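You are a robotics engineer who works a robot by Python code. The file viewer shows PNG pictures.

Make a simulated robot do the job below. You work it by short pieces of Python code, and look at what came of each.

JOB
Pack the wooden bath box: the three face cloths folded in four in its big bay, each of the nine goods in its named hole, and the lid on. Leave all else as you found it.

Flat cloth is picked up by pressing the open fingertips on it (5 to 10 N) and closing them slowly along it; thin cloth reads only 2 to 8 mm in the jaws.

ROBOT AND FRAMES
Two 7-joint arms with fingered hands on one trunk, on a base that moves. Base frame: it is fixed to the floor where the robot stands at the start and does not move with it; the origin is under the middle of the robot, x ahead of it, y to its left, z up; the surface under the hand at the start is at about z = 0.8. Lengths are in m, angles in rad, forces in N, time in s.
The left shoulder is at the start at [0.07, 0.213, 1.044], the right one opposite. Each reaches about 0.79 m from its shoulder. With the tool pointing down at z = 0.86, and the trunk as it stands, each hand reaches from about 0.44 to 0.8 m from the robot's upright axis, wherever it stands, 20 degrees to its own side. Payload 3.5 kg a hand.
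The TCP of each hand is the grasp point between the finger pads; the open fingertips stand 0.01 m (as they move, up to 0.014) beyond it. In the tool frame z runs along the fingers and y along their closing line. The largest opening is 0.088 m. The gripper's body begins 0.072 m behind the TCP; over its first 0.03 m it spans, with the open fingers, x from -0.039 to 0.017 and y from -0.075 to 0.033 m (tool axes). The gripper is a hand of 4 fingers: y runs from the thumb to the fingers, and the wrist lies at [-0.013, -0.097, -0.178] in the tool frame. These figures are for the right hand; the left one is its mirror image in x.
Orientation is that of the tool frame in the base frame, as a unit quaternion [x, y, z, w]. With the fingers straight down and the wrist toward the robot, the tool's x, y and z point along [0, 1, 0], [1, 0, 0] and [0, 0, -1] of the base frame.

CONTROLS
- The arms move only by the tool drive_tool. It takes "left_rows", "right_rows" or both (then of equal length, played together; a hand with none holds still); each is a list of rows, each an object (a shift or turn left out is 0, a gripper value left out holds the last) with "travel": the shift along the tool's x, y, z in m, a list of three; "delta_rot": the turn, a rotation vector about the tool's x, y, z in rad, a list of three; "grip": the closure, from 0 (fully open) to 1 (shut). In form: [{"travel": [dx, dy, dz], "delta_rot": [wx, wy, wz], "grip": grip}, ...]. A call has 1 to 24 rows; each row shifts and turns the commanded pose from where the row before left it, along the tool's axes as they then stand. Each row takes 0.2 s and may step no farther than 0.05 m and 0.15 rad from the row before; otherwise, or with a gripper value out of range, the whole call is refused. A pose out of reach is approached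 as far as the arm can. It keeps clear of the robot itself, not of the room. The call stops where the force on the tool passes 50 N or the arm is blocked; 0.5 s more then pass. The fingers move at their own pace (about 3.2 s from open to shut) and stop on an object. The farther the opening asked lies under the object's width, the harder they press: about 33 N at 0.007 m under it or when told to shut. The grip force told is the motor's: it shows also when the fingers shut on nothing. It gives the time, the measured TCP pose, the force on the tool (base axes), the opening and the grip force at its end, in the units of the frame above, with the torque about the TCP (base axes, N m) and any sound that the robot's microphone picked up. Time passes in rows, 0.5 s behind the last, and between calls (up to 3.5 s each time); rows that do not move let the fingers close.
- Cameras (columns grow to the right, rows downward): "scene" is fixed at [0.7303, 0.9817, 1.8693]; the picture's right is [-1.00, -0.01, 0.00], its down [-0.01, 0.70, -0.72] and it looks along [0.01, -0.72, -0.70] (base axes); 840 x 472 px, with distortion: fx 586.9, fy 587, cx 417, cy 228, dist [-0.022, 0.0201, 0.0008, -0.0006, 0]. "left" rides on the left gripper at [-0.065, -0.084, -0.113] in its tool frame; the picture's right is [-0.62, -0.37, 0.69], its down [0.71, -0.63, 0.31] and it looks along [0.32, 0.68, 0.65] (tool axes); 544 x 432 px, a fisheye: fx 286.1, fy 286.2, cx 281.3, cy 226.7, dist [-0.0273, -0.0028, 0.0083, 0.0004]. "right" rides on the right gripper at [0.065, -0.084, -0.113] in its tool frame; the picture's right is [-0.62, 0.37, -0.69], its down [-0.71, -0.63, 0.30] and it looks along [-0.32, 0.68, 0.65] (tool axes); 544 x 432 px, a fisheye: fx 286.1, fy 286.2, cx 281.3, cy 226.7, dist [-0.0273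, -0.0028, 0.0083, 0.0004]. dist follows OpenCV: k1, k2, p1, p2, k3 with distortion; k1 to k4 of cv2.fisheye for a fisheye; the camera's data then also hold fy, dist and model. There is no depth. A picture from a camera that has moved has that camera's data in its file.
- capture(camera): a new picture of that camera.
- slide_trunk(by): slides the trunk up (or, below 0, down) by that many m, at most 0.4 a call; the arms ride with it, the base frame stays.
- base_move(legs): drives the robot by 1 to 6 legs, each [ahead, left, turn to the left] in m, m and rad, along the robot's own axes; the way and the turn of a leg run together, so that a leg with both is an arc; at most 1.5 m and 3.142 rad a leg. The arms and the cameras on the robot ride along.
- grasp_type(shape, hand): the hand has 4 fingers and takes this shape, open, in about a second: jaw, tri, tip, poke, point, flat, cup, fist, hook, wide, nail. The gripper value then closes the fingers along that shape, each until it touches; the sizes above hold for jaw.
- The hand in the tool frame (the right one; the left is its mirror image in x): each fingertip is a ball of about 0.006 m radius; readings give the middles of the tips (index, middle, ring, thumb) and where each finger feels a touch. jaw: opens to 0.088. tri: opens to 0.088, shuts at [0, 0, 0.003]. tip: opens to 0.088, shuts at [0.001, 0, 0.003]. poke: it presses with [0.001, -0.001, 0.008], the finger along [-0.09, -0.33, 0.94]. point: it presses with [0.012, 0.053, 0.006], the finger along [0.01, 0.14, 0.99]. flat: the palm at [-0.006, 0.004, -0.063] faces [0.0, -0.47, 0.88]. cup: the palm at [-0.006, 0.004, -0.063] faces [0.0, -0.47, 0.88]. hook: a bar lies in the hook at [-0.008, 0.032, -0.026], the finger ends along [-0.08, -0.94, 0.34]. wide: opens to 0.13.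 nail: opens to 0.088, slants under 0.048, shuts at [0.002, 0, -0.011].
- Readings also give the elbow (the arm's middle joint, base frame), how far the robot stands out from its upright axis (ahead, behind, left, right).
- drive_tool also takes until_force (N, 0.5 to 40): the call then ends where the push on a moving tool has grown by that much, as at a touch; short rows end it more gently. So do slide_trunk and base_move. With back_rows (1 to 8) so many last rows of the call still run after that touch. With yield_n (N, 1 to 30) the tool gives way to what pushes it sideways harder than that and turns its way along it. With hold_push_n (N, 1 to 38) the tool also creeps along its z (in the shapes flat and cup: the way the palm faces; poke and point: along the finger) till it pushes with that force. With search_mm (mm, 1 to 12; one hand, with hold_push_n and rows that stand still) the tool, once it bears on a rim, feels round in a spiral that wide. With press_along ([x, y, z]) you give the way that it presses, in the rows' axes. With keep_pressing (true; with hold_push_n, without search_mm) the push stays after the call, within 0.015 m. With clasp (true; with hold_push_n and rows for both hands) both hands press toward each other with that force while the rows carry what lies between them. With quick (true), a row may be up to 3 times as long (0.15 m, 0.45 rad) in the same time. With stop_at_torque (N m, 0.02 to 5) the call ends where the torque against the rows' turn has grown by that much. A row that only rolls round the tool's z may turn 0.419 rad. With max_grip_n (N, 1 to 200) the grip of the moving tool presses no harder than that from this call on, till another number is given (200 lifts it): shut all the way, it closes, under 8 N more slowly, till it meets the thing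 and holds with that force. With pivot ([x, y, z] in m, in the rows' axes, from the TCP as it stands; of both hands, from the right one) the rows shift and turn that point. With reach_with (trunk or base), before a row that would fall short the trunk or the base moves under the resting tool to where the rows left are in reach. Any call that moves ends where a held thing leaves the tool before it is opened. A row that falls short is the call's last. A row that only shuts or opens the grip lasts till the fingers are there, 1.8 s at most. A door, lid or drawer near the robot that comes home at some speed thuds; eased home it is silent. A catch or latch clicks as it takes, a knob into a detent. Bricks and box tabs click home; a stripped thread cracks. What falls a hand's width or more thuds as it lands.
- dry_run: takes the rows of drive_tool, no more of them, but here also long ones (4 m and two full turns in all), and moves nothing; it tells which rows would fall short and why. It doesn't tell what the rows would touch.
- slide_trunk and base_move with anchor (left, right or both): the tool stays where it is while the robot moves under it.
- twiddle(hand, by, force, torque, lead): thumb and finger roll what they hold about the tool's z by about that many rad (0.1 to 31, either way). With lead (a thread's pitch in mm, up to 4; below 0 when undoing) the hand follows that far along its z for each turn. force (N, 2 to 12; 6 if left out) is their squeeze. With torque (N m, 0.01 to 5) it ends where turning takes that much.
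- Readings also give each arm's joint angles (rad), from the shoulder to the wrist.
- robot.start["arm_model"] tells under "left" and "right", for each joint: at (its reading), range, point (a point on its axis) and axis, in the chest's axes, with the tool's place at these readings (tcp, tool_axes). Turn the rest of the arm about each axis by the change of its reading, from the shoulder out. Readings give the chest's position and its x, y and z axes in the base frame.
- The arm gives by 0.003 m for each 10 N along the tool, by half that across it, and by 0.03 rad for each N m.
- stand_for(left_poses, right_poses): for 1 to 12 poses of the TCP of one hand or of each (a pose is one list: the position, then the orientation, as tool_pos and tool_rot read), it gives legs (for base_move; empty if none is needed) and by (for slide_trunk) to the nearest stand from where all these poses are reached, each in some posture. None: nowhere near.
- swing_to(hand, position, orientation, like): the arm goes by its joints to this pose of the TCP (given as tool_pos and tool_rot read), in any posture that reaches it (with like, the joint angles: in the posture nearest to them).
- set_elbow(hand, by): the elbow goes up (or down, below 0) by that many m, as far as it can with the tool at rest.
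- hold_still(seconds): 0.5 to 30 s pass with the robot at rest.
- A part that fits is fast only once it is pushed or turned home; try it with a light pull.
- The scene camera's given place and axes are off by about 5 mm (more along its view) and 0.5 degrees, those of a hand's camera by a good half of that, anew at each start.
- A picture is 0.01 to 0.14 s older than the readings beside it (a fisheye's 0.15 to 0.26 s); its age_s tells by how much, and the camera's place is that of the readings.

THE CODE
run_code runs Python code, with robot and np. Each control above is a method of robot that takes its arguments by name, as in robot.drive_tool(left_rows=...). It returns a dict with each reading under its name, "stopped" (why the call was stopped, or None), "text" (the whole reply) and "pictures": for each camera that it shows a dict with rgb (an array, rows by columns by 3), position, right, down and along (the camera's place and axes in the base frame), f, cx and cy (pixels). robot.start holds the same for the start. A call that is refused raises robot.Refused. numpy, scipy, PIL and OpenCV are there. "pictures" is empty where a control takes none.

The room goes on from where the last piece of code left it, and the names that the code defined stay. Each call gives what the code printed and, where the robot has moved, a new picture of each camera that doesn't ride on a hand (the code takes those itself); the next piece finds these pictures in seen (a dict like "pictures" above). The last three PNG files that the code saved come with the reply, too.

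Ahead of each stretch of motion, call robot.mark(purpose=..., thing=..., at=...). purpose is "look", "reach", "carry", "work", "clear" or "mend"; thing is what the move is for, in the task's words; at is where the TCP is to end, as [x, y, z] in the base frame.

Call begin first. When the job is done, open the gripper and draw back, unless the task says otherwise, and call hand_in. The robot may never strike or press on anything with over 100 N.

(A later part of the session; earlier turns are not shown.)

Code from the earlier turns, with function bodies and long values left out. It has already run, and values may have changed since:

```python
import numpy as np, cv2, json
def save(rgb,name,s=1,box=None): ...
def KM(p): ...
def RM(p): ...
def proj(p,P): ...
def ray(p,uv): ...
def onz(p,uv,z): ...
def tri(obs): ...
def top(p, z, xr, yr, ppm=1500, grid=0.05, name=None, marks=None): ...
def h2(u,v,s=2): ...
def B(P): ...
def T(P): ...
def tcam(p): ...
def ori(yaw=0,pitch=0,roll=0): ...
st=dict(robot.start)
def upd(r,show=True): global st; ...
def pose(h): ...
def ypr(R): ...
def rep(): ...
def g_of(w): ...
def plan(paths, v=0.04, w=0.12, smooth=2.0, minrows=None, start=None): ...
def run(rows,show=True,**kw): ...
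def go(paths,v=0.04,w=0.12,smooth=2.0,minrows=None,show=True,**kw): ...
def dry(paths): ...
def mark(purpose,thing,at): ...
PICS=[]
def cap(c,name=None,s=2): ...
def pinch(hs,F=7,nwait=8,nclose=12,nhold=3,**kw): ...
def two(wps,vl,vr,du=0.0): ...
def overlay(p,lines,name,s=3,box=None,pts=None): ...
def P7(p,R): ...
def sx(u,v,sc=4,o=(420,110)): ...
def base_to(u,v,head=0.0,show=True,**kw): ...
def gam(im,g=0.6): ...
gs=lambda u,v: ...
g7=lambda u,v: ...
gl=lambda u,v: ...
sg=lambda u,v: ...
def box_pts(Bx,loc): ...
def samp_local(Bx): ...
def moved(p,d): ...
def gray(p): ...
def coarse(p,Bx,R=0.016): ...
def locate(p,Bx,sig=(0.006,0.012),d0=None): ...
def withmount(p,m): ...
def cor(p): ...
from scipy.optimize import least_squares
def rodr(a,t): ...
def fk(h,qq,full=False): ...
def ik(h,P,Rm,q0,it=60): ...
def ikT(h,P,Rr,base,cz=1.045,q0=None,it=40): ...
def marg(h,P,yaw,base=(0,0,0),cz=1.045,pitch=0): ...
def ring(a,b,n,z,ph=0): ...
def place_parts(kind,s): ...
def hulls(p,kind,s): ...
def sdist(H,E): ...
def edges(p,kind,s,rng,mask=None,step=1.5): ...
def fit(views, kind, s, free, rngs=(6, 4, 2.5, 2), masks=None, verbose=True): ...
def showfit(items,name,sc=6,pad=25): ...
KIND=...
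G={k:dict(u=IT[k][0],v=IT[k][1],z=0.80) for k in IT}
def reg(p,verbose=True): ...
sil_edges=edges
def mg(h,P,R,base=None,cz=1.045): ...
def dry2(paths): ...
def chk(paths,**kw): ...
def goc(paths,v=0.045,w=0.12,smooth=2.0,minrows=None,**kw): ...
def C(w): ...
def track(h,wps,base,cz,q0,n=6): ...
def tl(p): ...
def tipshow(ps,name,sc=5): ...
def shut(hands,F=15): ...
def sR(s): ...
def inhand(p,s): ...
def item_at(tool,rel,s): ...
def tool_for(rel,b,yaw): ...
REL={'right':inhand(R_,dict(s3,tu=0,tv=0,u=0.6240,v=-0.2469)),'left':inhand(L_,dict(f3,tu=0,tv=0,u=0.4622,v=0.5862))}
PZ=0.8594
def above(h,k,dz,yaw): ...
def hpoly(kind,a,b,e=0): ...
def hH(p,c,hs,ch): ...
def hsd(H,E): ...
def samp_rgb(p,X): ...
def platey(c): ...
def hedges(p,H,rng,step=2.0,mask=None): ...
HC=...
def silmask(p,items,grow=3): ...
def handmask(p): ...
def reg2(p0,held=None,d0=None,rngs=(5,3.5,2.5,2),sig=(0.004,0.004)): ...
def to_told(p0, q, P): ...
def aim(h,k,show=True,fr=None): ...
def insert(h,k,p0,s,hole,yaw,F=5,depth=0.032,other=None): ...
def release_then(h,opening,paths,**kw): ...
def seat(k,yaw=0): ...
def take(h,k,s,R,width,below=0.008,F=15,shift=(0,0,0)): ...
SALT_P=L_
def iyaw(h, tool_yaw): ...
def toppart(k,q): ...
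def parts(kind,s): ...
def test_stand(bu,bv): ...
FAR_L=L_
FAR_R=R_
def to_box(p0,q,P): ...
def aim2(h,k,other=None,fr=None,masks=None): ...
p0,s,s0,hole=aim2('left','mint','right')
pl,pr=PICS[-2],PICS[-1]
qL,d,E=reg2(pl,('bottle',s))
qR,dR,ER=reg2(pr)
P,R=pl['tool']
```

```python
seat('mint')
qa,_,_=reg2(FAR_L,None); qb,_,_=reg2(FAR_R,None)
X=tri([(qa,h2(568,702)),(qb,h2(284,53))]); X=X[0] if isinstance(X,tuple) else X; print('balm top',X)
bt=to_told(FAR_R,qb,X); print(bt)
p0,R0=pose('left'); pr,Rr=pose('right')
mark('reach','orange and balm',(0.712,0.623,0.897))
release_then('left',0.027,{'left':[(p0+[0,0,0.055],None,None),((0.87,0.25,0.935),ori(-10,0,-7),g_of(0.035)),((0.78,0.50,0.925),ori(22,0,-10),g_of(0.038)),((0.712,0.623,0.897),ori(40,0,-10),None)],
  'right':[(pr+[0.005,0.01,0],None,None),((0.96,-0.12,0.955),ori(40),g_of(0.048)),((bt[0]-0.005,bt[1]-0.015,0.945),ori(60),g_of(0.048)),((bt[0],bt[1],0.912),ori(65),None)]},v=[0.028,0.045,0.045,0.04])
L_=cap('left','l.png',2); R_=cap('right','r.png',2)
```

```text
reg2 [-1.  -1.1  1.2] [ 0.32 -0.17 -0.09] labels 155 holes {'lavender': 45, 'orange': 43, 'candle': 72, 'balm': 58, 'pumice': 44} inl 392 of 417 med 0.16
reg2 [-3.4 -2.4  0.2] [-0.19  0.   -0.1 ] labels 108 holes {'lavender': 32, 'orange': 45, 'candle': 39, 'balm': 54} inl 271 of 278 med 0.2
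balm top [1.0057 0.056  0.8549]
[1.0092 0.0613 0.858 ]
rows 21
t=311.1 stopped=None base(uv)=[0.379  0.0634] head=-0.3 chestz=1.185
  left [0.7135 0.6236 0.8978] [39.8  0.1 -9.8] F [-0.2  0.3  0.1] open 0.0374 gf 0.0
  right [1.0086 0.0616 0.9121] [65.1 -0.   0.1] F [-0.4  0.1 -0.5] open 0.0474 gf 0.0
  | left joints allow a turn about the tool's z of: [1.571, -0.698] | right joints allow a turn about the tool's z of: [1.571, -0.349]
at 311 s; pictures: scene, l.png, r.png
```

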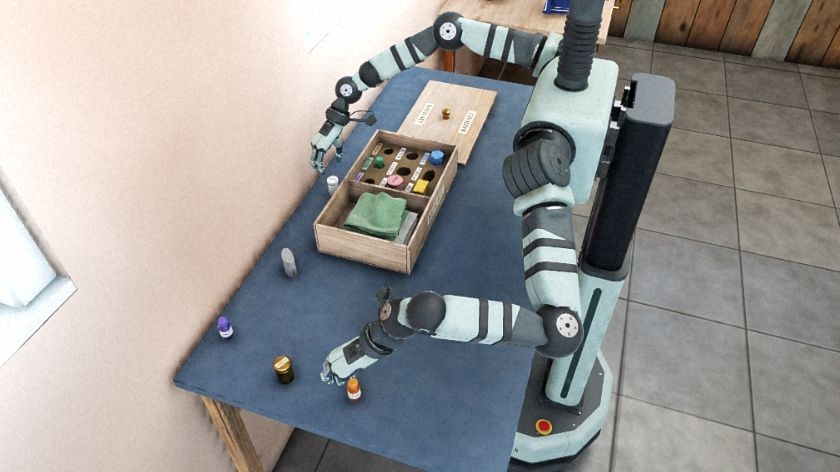

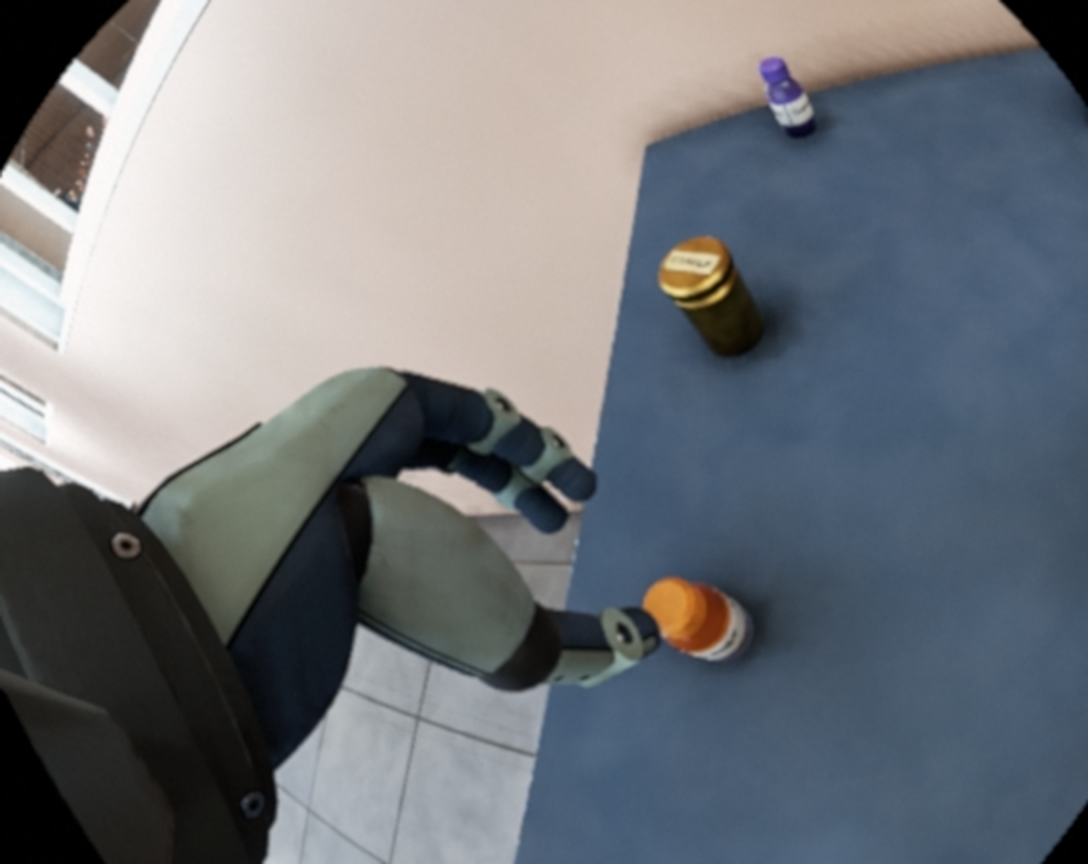

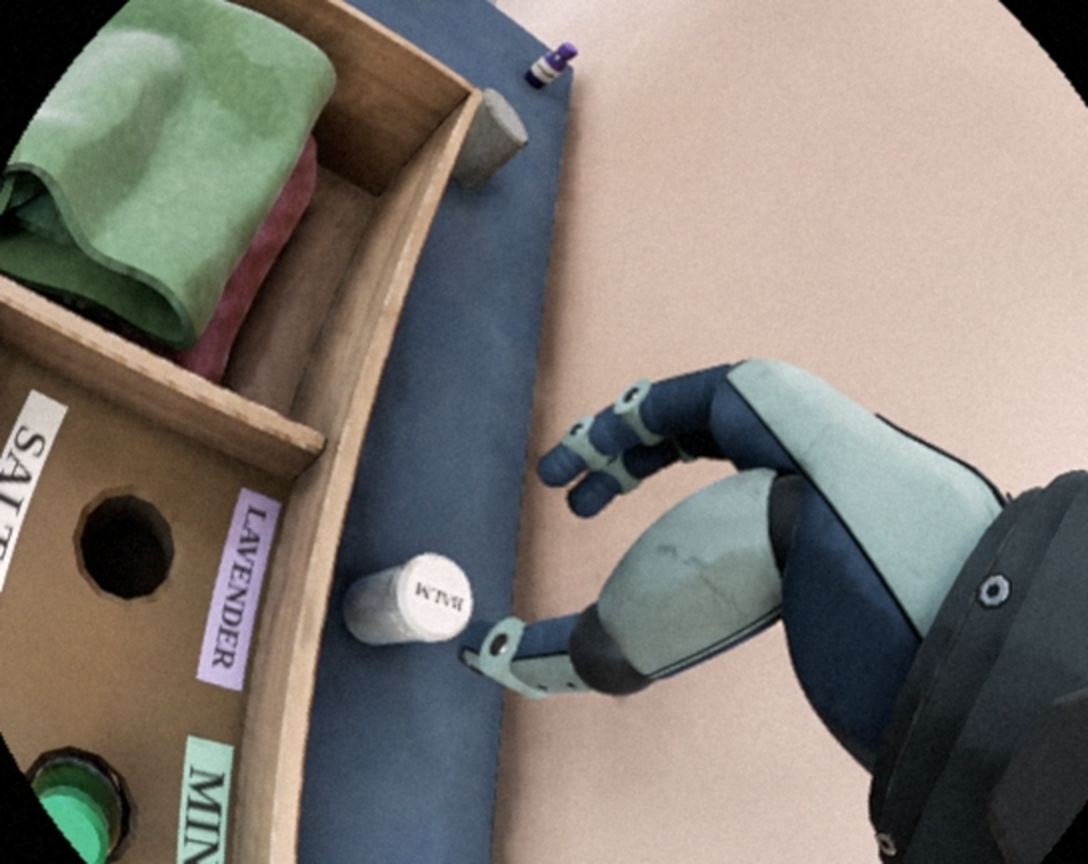

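```python
BOT={k:G['mint'][k] for k in ('r','hb','rc','h','z1','z2','rb')}
o=dict(BOT,u=0.712,v=0.623,z=0.800)
o,Eo=fit([tl(L_)],'bottle',o,dict(u=.01,v=.01,z=.001),rngs=(5,4,3,2))
o2,_=fit([tl(L_),tl(SALT_P)],'bottle',o,dict(u=.01,v=.01,z=.004),rngs=(5,4,3,2))
qR,dR,ER=reg2(R_,None)
bm=dict(u=1.0057,v=0.056,z=0.801,r=0.015,rc=0.0155,h=0.054)
bm,Eb=fit([qR],'jar',bm,dict(u=.005,v=.005,z=.001,h=.002,r=.002,rc=.002),rngs=(5,4,3,2))
bt=to_told(R_,qR,[bm['u'],bm['v'],bm['z']]); print(bt)
showfit([(tl(L_),'bottle',o,Eo[0]),(qR,'jar',bm,Eb[0])],'fit.png',pad=14)
OR_P=L_; BALM_P=R_
```

```text
bottle {'r': 0.0131, 'hb': 0.0404, 'rc': 0.0091, 'h': 0.0552, 'z1': 0.0115, 'z2': 0.026, 'rb': 0.0112, 'u': 0.7139, 'v': 0.6308, 'z': 0.7809} n 74 inl 46 med 0.56
bottle {'r': 0.0131, 'hb': 0.0404, 'rc': 0.0091, 'h': 0.0552, 'z1': 0.0115, 'z2': 0.026, 'rb': 0.0112, 'u': 0.7147, 'v': 0.6304, 'z': 0.78} n 106 inl 56 med 0.63
reg2 [-0.   1.  -2.2] [ 0.02 -0.02 -0.06] labels 42 holes {'lavender': 78} inl 102 of 120 med 0.14
jar {'u': 1.0082, 'v': 0.0578, 'z': 0.801, 'r': 0.0143, 'rc': 0.0151, 'h': 0.0513} n 120 inl 117 med 0.12
[1.0087 0.0587 0.8056]
at 311 s; pictures: fit.png
```

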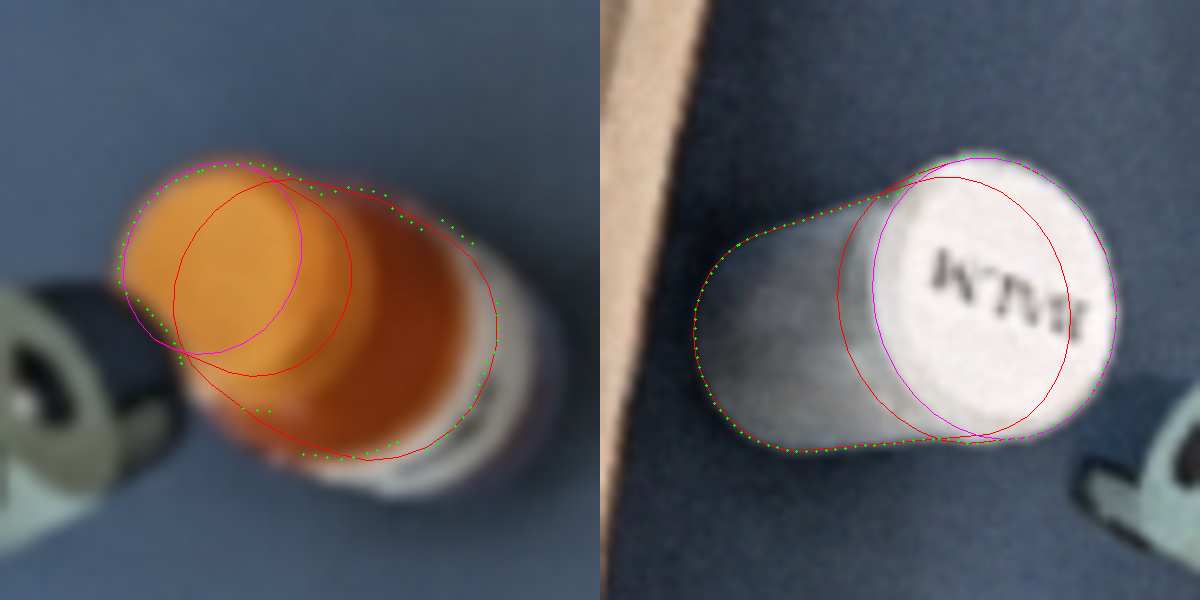

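```python
c=onz(tl(L_),h2(668,604),0.855); print(c)
o=dict(BOT,u=c[0],v=c[1],z=0.800)
hm=np.zeros((432,544),bool); hm[303:340,280:331]=True
o,Eo=fit([tl(L_)],'bottle',o,dict(u=.003,v=.003),rngs=(3,2),masks=[hm])
o1,Eo=fit([tl(L_)],'bottle',o,dict(u=.003,v=.003,z=.002),rngs=(2,2),masks=[hm])
o2,_=fit([tl(L_),tl(SALT_P)],'bottle',o,dict(u=.003,v=.003,z=.004),rngs=(2,2),masks=[hm,None])
bm,Eb=fit([qR],'jar',dict(bm,z=0.803),dict(u=.005,v=.005,h=.002,r=.002,rc=.002),rngs=(3,2))
bt=to_told(R_,qR,[bm['u'],bm['v'],bm['z']]); print(bt)
showfit([(tl(L_),'bottle',o1,Eo[0]),(qR,'jar',bm,Eb[0])],'fit.png',pad=14)
```

```text
[0.7091 0.62   0.855 ]
bottle {'r': 0.0131, 'hb': 0.0404, 'rc': 0.0091, 'h': 0.0552, 'z1': 0.0115, 'z2': 0.026, 'rb': 0.0112, 'u': 0.709, 'v': 0.62, 'z': 0.8} n 84 inl 62 med 0.45
bottle {'r': 0.0131, 'hb': 0.0404, 'rc': 0.0091, 'h': 0.0552, 'z1': 0.0115, 'z2': 0.026, 'rb': 0.0112, 'u': 0.7082, 'v': 0.6184, 'z': 0.8038} n 86 inl 80 med 0.24
bottle {'r': 0.0131, 'hb': 0.0404, 'rc': 0.0091, 'h': 0.0552, 'z1': 0.0115, 'z2': 0.026, 'rb': 0.0112, 'u': 0.7082, 'v': 0.6197, 'z': 0.803} n 174 inl 110 med 0.51
jar {'u': 1.0074, 'v': 0.0574, 'z': 0.803, 'r': 0.0142, 'rc': 0.015, 'h': 0.0508} n 121 inl 118 med 0.12
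[1.0078 0.0583 0.8076]
at 311 s; pictures: fit.png
```

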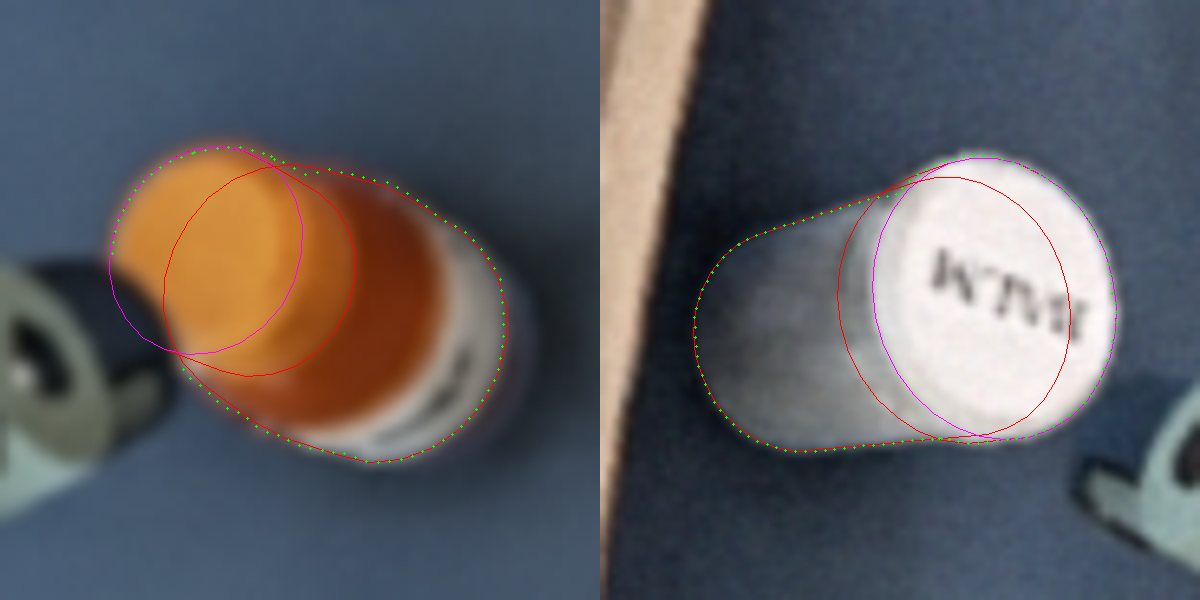

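```python
G['orange']=dict(o1,u=0.7086,v=0.6191,z=0.802); G['balm']=dict(bm,u=bt[0],v=bt[1],z=bt[2])
Ro=ori(40,0,-10); Rb=ori(65)
Po=np.array([0.7086,0.6191,0.852])-Ro.apply([0,0,0.003])*[1,1,0]; Pb=np.array([bt[0],bt[1],0.851])
mark('reach','orange and balm',Pb)
paths={'left':[(Po+[0,0,0.026],Ro,g_of(0.033)),(Po,None,None)],'right':[(Pb+[0,0,0.03],Rb,g_of(0.043)),(Pb,None,None)]}
t=chk(paths,v=0.018,smooth=1.5); print(t); assert t.startswith('every')
rows=plan(paths,v=0.018,smooth=1.5)
for a in rows: rows[a]+=[{'grip':rows[a][-1]['grip']},{'grip':1.0}]
r=run(rows,max_grip_n=11)
def touch_res(h,tool,rad,sig=0.0007):
    P,R=tool; T=P+R.apply(np.array([t for t in st[h+'_touch'] if t is not None]))
    def f(s):
        loc=sR(s).inv().apply(T-[s['u'],s['v'],s['z']]); return (np.hypot(loc[:,0],loc[:,1])-rad)/sig
    return f
def fit2(views,kind,s,free,extra=None,rngs=(3,2,1.5),masks=None,wpx=0.35):
    s=dict(s); s0=dict(s); ks=list(free); sg=np.array([free[k] for k in ks])
    for rng in rngs:
        Es=[sil_edges(p,kind,s,rng,None if masks is None else masks[i]) for i,p in enumerate(views)]; fs=max(0.5,rng/4)
        def res(x):
            t=dict(s); t.update({k:s0[k]+x[i]*sg[i] for i,k in enumerate(ks)})
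            e=np.concatenate([sdist(hulls(p,kind,t),E) for p,E in zip(views,Es)]); e=np.sign(e)*fs*np.sqrt(np.log1p((e/fs)**2))
            return np.r_[e*wpx/0.35,x,extra(t) if extra else []]
        r=least_squares(res,np.array([(s[k]-s0[k]) for k in ks])/sg,max_nfev=30)
        s.update({k:s0[k]+r.x[i]*sg[i] for i,k in enumerate(ks)})
    e=np.concatenate([sdist(hulls(p,kind,s),E) for p,E in zip(views,Es)])
    print(kind,{k:round(float(np.degrees(v)),1) if k in('yaw','tu','tv') else round(float(v),4) for k,v in s.items()},'n',len(e),'inl',(abs(e)<0.7).sum(),'med',np.round(np.median(abs(e)),2),'extra',np.round(extra(s),1) if extra else '')
    return s,Es
L_=cap('left'); R_=cap('right')
fr=dict(u=.003,v=.003,z=.002,tu=.015,tv=.015)
so,Eo=fit2([tl(L_)],'bottle',dict(G['orange'],tu=0,tv=0),fr,touch_res('left',L_['tool'],0.009))
sb,Eb=fit2([tl(R_)],'jar',dict(G['balm'],tu=0,tv=0),fr,touch_res('right',R_['tool'],0.0146))
showfit([(tl(L_),'bottle',so,Eo[0]),(tl(R_),'jar',sb,Eb[0])],'fit.png',pad=25)
```

```text
every row is in reach
rows 7
t=314.4 stopped=None base(uv)=[0.379  0.0634] head=-0.3 chestz=1.185
  left [0.7081 0.6193 0.8523] [ 40.2  -0.1 -10.1] F [0.  0.3 0.3] open 0.0118 gf 7.6
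  right [1.0079 0.0575 0.8503] [65.1 -0.   0.1] F [-0.5 -0.1 -0.6] open 0.0204 gf 10.9
  | left_mean force: [0.0, 0.31, 0.36] | left_touch: [[-0.004, 0.0072, 0.0036], [0.0048, 0.0076, 0.0043], -, [-0.0002, -0.0103, 0.0015]] | right_mean force: [-0.35, 0.24, -0.39] | right_touch: [[0.0066, 0.012, 0.0033], [-0.0056, 0.013, 0.0031], -, [0.0002, -0.0139, 0.0016]] | left joints allow a turn about the tool's z of: [3.84, -4.363] | right joints allow a turn about the tool's z of: [1.571, -0.175]
bottle {'r': 0.0131, 'hb': 0.0404, 'rc': 0.0091, 'h': 0.0552, 'z1': 0.0115, 'z2': 0.026, 'rb': 0.0112, 'u': 0.7071, 'v': 0.6203, 'z': 0.8032, 'tu': -0.4, 'tv': -0.7} n 99 inl 87 med 0.18 extra [ 1.1 -0.4  1. ]
jar {'u': 1.0067, 'v': 0.0582, 'z': 0.8101, 'r': 0.0142, 'rc': 0.015, 'h': 0.0508, 'tu': 0.0, 'tv': -0.1} n 83 inl 68 med 0.21 extra [-2.2  0.1 -0.9]
at 314 s; pictures: scene, fit.png
```

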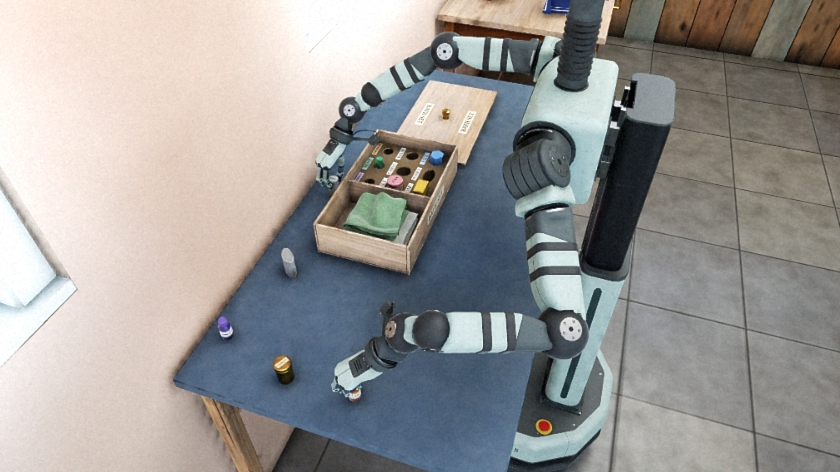

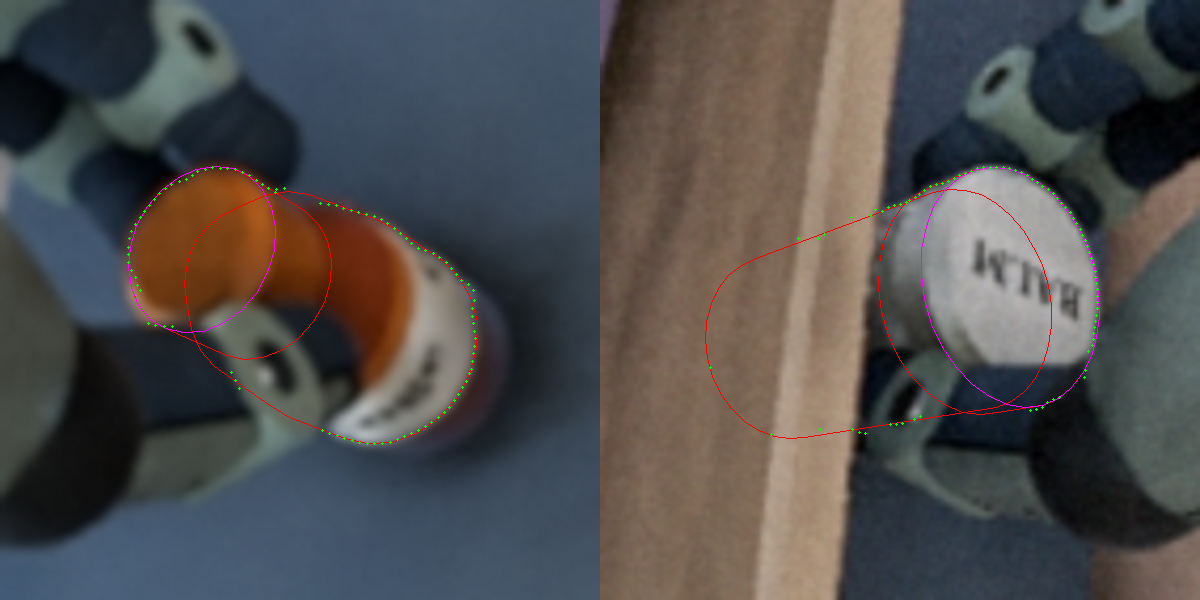

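```python
G['orange']=so; G['balm']=dict(sb,z=0.809); REL['left']=inhand(L_,so); REL['right']=inhand(R_,G['balm'])
yb=iyaw('right',10)
pR,RR=above('right','balm',0.013,yb); pR=pR+[0.002,0.001,0.002]; print(pR,ypr(RR))
p0,R0=pose('right'); pl,Rl=pose('left')
mark('carry','balm',pR)
goc({'right':[(p0+[0.002,0,0.06],None,1.0),(p0+[-0.004,-0.003,0.112],None,None),((0.86,-0.08,0.968),ori(18),None),(pR+[0,0,0.028],RR,None),(pR,RR,None)],
     'left':[(pl+[0,0,0.05],None,1.0),((0.75,0.54,0.935),ori(25,0,-10),None),((0.85,0.30,0.975),ori(-10,0,-10),None),((0.865,0.24,0.978),ori(-18,0,-10),None),((0.87,0.22,0.978),ori(-22,0,-10),None)]},v=[0.035,0.045,0.045,0.035,0.02],smooth=1.5)
def aim3(h,k,other=None,rad=None,fr=None,masks=None):
    p0=cap(h); kind=KIND[k]; s0=item_at(p0['tool'],REL[h],G[k])
    q,d,E=reg2(p0,(kind,s0)); hole=to_told(p0,q,[*HC[k],PZ])
    bb=to_box(p0,q,[s0['u'],s0['v'],s0['z']]); sb=dict(s0,u=bb[0],v=bb[1],z=bb[2]); views=[q]
    if other:
        po=cap(other); q2,d2,E2=reg2(po,None); views.append(q2)
    fr=fr or dict(u=.0015,v=.0015,z=.0015,tu=.025,tv=.025,**({'yaw':.04} if kind in('box','oval','hex') else {}))
    P,R=p0['tool']; ex=touch_res(h,(to_box(p0,q,P),R),rad) if rad else None
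    sb,Es=fit2(views,kind,sb,fr,ex,masks=masks)
    ft=to_told(p0,q,[sb['u'],sb['v'],sb['z']]); s=dict(sb,u=ft[0],v=ft[1],z=ft[2])
    print('item moved in hand',np.round((ft-[s0['u'],s0['v'],s0['z']])*1000,1),'hole-foot mm',np.round((hole-ft)*1000,1))
    T=[t for t in st.get(h+'_touch') or [] if t is not None]
    loc=sR(s).inv().apply(P+R.apply(np.array(T))-ft); print('touches in item frame',np.round(loc*1000,1).tolist(),'radii',np.round(np.hypot(loc[:,0],loc[:,1])*1000,1))
    showfit([(v_,kind,sb,E_) for v_,E_ in zip(views,Es)],'fit.png',pad=30)
    return p0,s,s0,hole
p0,s,s0,hole=aim3('right','balm','left',rad=0.0143)
save(PICS[-1]['rgb'],'l.png',2)
```

```text
[ 0.836  -0.1018  0.9182] [10.  -0.1  0. ]
rows 16
t=318.7 stopped=None base(uv)=[0.379  0.0634] head=-0.3 chestz=1.185
  left [0.8696 0.2196 0.9781] [-21.9  -0.3 -10. ] F [-0.1  0.3 -0.4] open 0.0118 gf 7.4
  right [ 0.8356 -0.1008  0.9177] [10.1 -0.1 -0.3] F [-0.3  0.1 -0.9] open 0.0204 gf 11.6
  | left_touch: [[-0.0044, 0.007, 0.0029], [0.0057, 0.0085, 0.0023], -, [-0.0006, -0.01, 0.0022]] | right_touch: [[0.006, 0.0121, 0.0033], [-0.0054, 0.013, 0.0032], -, [-0.0002, -0.0142, 0.0026]] | left joints allow a turn about the tool's z of: [3.491, -4.189] | right joints allow a turn about the tool's z of: [4.014, -3.316]
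reg2 [-1.1 -0.4  1.6] [0.07 0.06 0.06] labels 134 holes {'lavender': 43, 'orange': 16, 'candle': 85, 'balm': 40, 'pumice': 116} inl 414 of 434 med 0.24
reg2 [ 0.1 -0.7 -2.2] [ 0.04 -0.22 -0.21] labels 163 holes {'lavender': 35, 'orange': 25, 'candle': 45, 'balm': 22} inl 278 of 290 med 0.14
jar {'u': 0.8352, 'v': -0.1017, 'z': 0.8752, 'r': 0.0142, 'rc': 0.015, 'h': 0.0508, 'tu': -1.0, 'tv': 0.2, 'yaw': -54.9} n 201 inl 158 med 0.22 extra [-3.  -0.8  1.2]
item moved in hand [ 1.5 -0.  -0.1] hole-foot mm [ -1.9  -1.6 -15.8]
touches in item frame [[0.2, 12.2, 37.9], [10.9, 8.2, 38.0], [-5.3, -14.2, 39.1]] radii [12.2 13.7 15.2]
at 319 s; pictures: scene, fit.png, l.png
```

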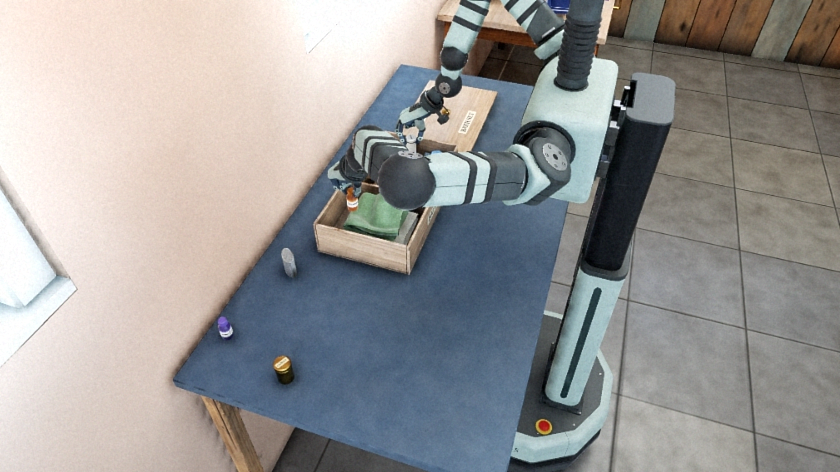

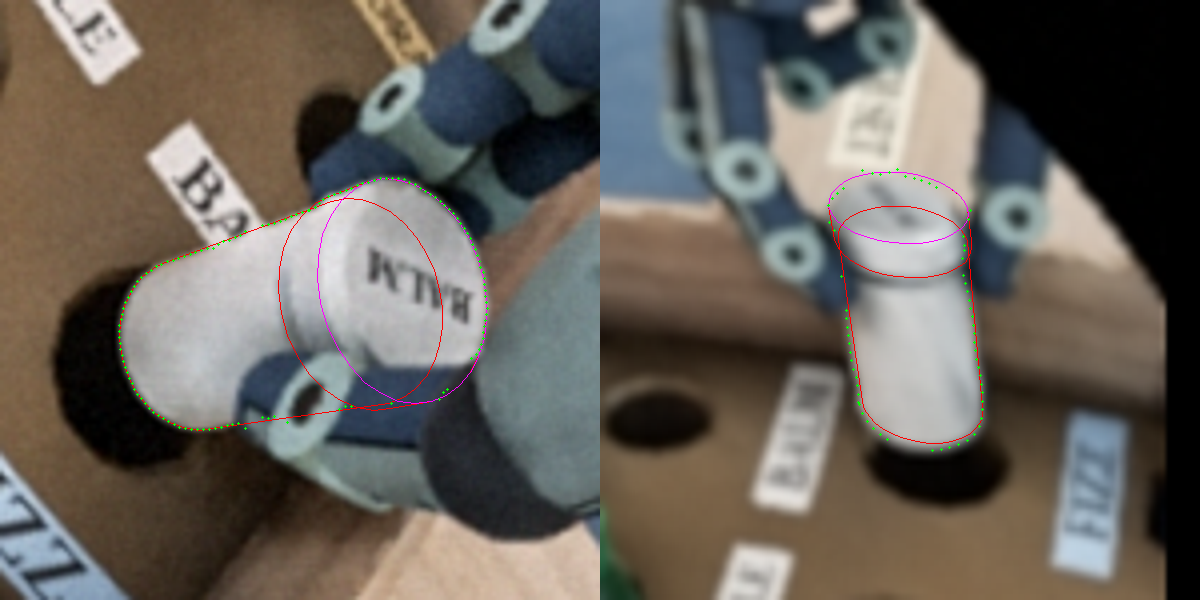

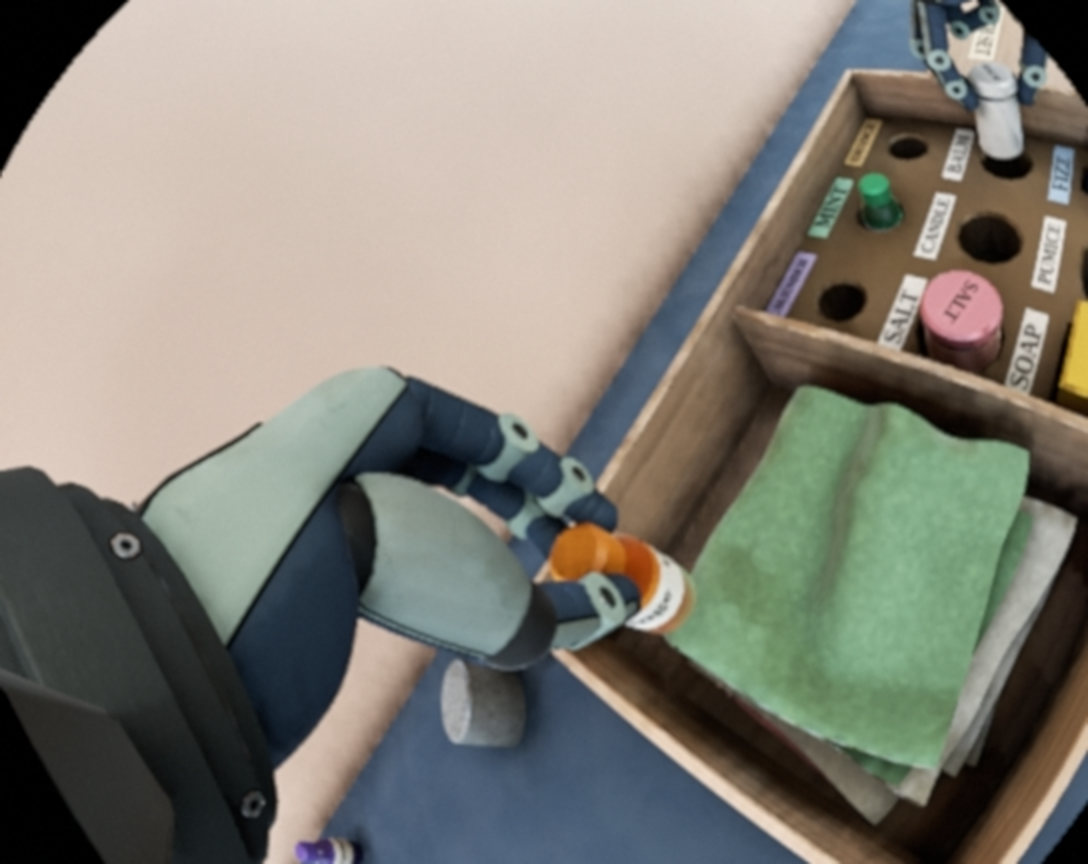

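```python
r=insert('right','balm',p0,s,hole,np.degrees(s['yaw']),F=4,depth=0.0305)
L_=cap('left'); save(L_['rgb'],'l.png',5,(430,0,544,130))
```

```text
rows 11
t=321.1 stopped=None base(uv)=[0.379  0.0634] head=-0.3 chestz=1.185
  left [0.8696 0.2197 0.9782] [-21.9  -0.3 -10. ] F [-0.1  0.4 -0.4] open 0.0118 gf 7.6
  right [ 0.8352 -0.1023  0.8732] [ 9.7 -0.6  0.2] F [-1.1 -0.1  2.7] open 0.0204 gf 10.9
  | left_touch: [[-0.0045, 0.0067, 0.0033], [0.006, 0.008, 0.0027], -, [-0.0006, -0.0097, 0.0031]] | right_touch: [[0.0063, 0.0117, 0.0023], [-0.0065, 0.0135, 0.0025], -, [-0.0004, -0.014, 0.0017]] | right joints allow a turn about the tool's z of: [4.014, -3.316]
foot below plate mm 28.7 side [1.1 0.4]
at 321 s; pictures: scene, l.png
```

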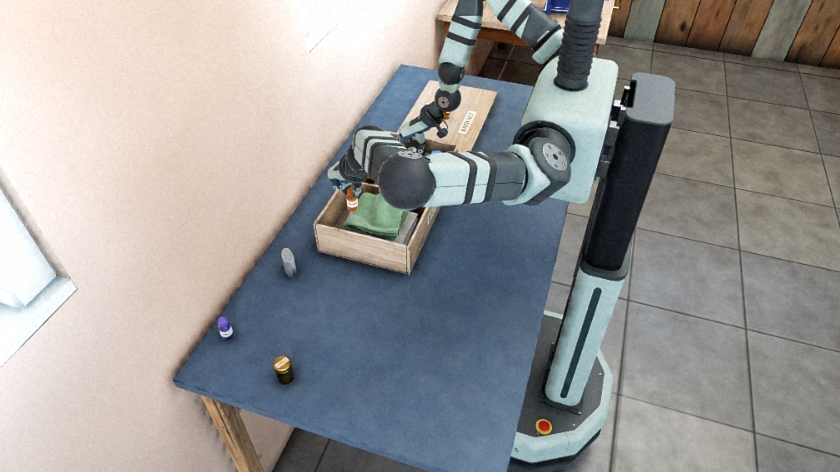

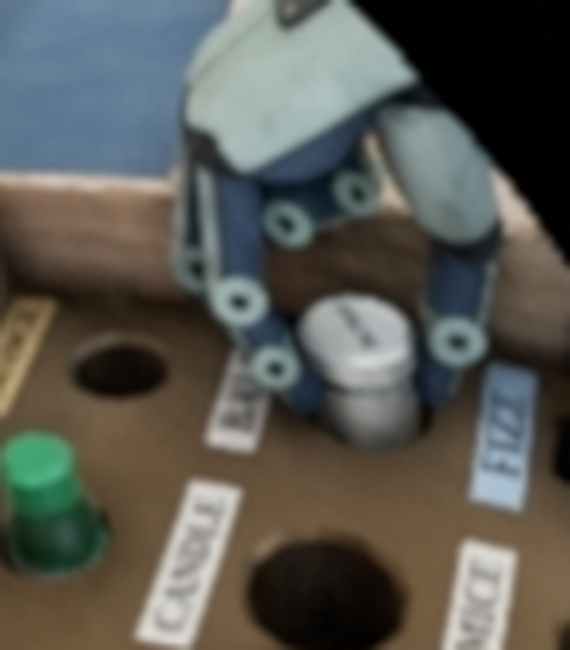

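```python
seat('balm')
yo=iyaw('left',-27)
pL,RL=above('left','orange',0.012,yo); print(pL,ypr(RL))
p0,R0=pose('right'); pl,Rl=pose('left')
mark('carry','orange',pL)
release_then('right',0.039,{'right':[(p0+[0,0,0.055],None,None),((0.832,-0.24,0.955),ori(13),None),((0.83,-0.32,0.96),ori(15),None),(None,None,None),(None,None,None)],
  'left':[(pl+[0.002,-0.015,0],None,None),((0.885,0.08,0.972),RL,None),((0.902,-0.085,0.965),RL,None),(pL+[0,0,0.025],RL,None),(pL,RL,None)]},v=[0.028,0.045,0.045,0.03,0.02])
p0,s,s0,hole=aim3('left','orange','right',rad=0.009)
save(PICS[-1]['rgb'],'r.png',2)
```

```text
[ 0.9048 -0.1066  0.918 ] [-27.   -0.8 -10.4]
rows 14
t=326.1 stopped=None base(uv)=[0.379  0.0634] head=-0.3 chestz=1.185
  left [ 0.9049 -0.1051  0.9183] [-26.9  -0.5 -10.4] F [-0.   0.4 -0.4] open 0.0118 gf 8.0
  right [ 0.8301 -0.3206  0.9586] [14.9 -0.2  0.1] F [-0.5  0.  -0.6] open 0.04 gf 0.0
  | left_touch: [[-0.0055, 0.007, 0.0029], [0.0057, 0.0077, 0.0036], -, [0.0001, -0.01, 0.0021]] | left joints allow a turn about the tool's z of: [1.396, -0.524] | right joints allow a turn about the tool's z of: [4.189, -3.316]
reg2 [ 1.6 -0.9 -0. ] [ 0.03 -0.1   0.05] labels 82 holes {'orange': 30, 'candle': 30} inl 131 of 142 med 0.2
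reg2 [-1.9 -1.9 -0.3] [-0.48  0.05 -0.08] labels 65 holes {'orange': 8, 'candle': 36} inl 102 of 109 med 0.14
bottle {'r': 0.0131, 'hb': 0.0404, 'rc': 0.0091, 'h': 0.0552, 'z1': 0.0115, 'z2': 0.026, 'rb': 0.0112, 'u': 0.9078, 'v': -0.1024, 'z': 0.872, 'tu': -0.7, 'tv': -0.3, 'yaw': -67.1} n 181 inl 155 med 0.25 extra [2.1 0.2 0.7]
item moved in hand [0.3 0.3 0.1] hole-foot mm [ -2.6  -1.  -12.6]
touches in item frame [[10.4, -0.4, 47.0], [3.9, 8.3, 44.2], [-6.2, -7.0, 47.0]] radii [10.4  9.2  9.4]
at 326 s; pictures: scene, fit.png, r.png
```

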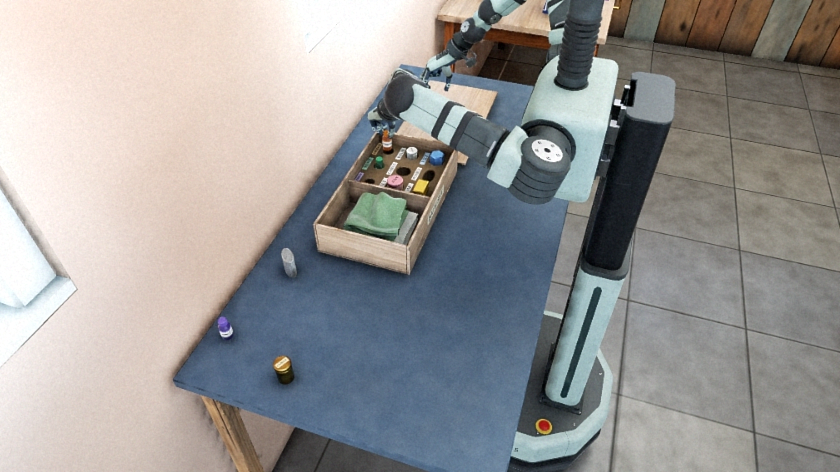

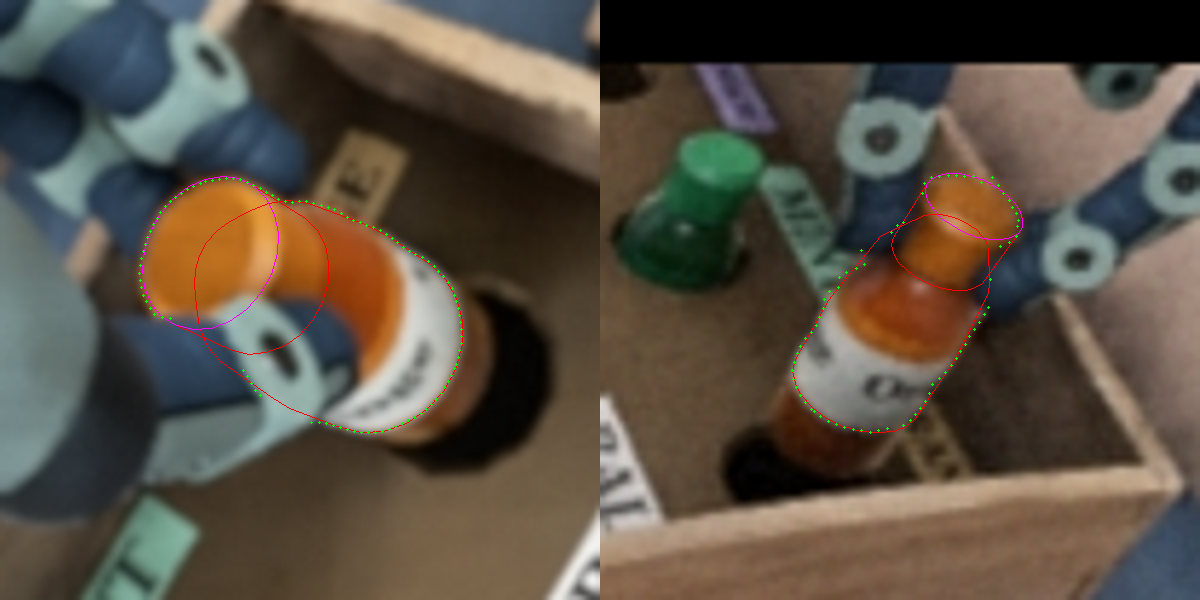

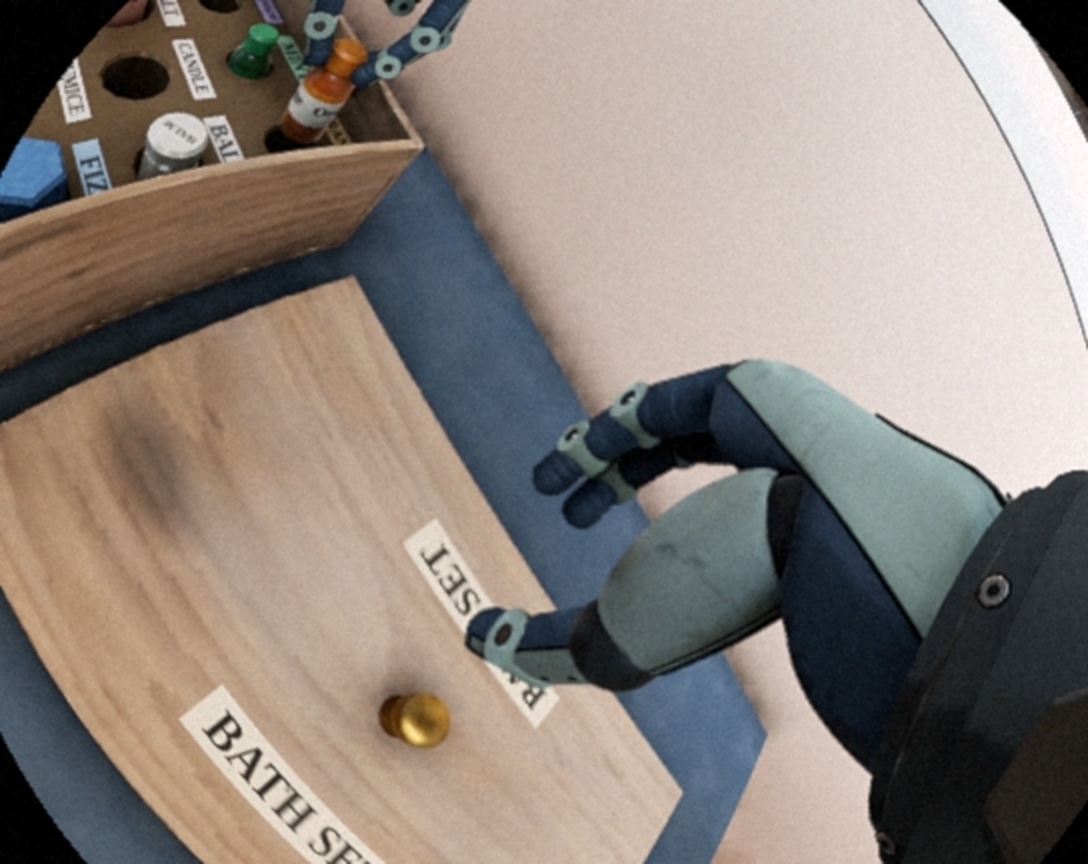

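```python
LID_R1=PICS[-1]
r=insert('left','orange',p0,s,hole,np.degrees(s['yaw']),F=4,depth=0.031)
L_=cap('left','l.png',2)
```

```text
rows 10
t=328.5 stopped=None base(uv)=[0.379  0.0634] head=-0.3 chestz=1.185
  left [ 0.9026 -0.1068  0.8755] [-27.   -0.8 -10.7] F [ 0.3 -0.   1.7] open 0.0115 gf 7.6
  right [ 0.8308 -0.3197  0.9586] [14.9 -0.2  0.1] F [-0.4 -0.  -0.6] open 0.04 gf 0.0
  | left_touch: [[-0.0046, 0.006, 0.0028], [0.0059, 0.0085, 0.0028], -, [-0.0001, -0.0099, 0.0018]] | left joints allow a turn about the tool's z of: [1.222, -0.524]
foot below plate mm 30.2 side [-0.1 -0.8]
at 329 s; pictures: scene, l.png
```

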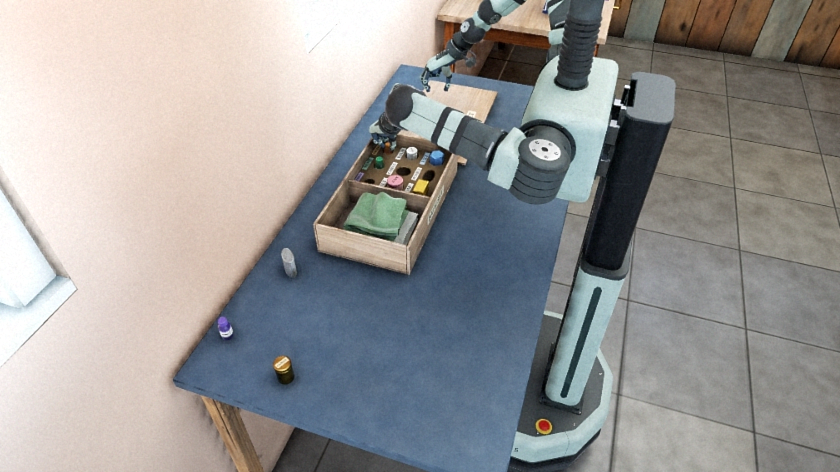

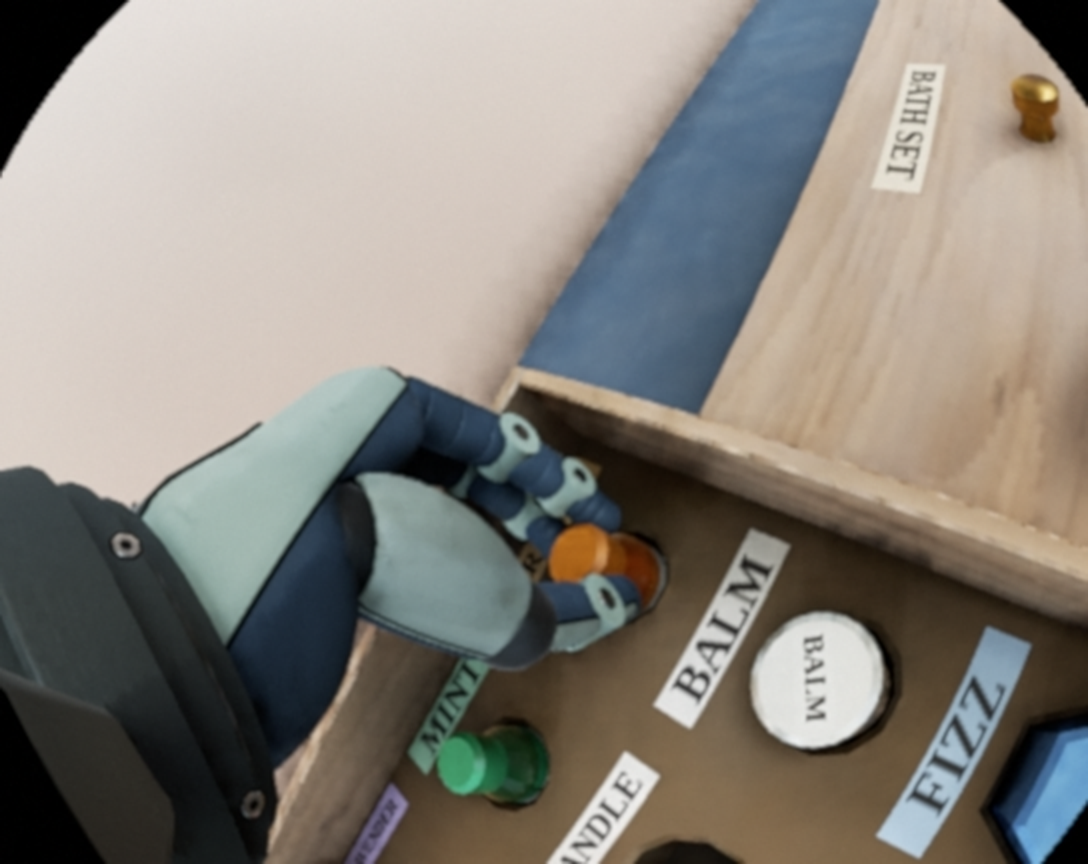

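```python
seat('orange'); LID_L1=L_
c=dict(G['candle'],z=0.802,u=0.858,v=0.622)
c,Ec=fit([tl(OR_P)],'jar',c,dict(u=.01,v=.01,h=.002,r=.002,rc=.002),rngs=(6,4,3,2))
p0,R0=pose('left')
mark('reach','candle',(c['u'],c['v'],0.897))
release_then('left',0.026,{'left':[(p0+[0,0.002,0.055],None,None),((0.885,0.2,0.94),ori(-5,0,-5),g_of(0.045)),((0.868,0.5,0.925),ori(22),g_of(0.054)),((c['u'],c['v'],0.897),ori(35),None)]},v=[0.028,0.045,0.045,0.04])
L_=cap('left','l.png',2)
c2,E2=fit([tl(L_)],'jar',c,dict(u=.006,v=.006,z=.001,h=.001,r=.001,rc=.001),rngs=(5,4,3,2))
c3,E3=fit([tl(L_),tl(OR_P)],'jar',c2,dict(u=.006,v=.006,z=.003,h=.001,r=.001,rc=.001),rngs=(3,2))
showfit([(tl(OR_P),'jar',c,Ec[0]),(tl(L_),'jar',c2,E2[0])],'fit.png',pad=14)
```

```text
jar {'u': 0.861, 'v': 0.6249, 'z': 0.802, 'r': 0.0166, 'rc': 0.0177, 'h': 0.0533} n 114 inl 107 med 0.14
rows 22
t=335.0 stopped=None base(uv)=[0.379  0.0634] head=-0.3 chestz=1.184
  left [0.8629 0.6249 0.8948] [34.5 -0.3 -0.1] F [-0.2  0.3 -0.1] open 0.0536 gf 0.2
  right [ 0.8305 -0.3189  0.9592] [14.9 -0.2 -0. ] F [-0.3  0.1 -0.6] open 0.04 gf 0.1
  | left joints allow a turn about the tool's z of: [1.571, -1.396]
jar {'u': 0.8598, 'v': 0.6218, 'z': 0.8019, 'r': 0.0166, 'rc': 0.0176, 'h': 0.053} n 130 inl 110 med 0.22
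jar {'u': 0.8606, 'v': 0.6244, 'z': 0.7962, 'r': 0.0168, 'rc': 0.0178, 'h': 0.055} n 198 inl 148 med 0.34
at 335 s; pictures: scene, l.png, fit.png
```

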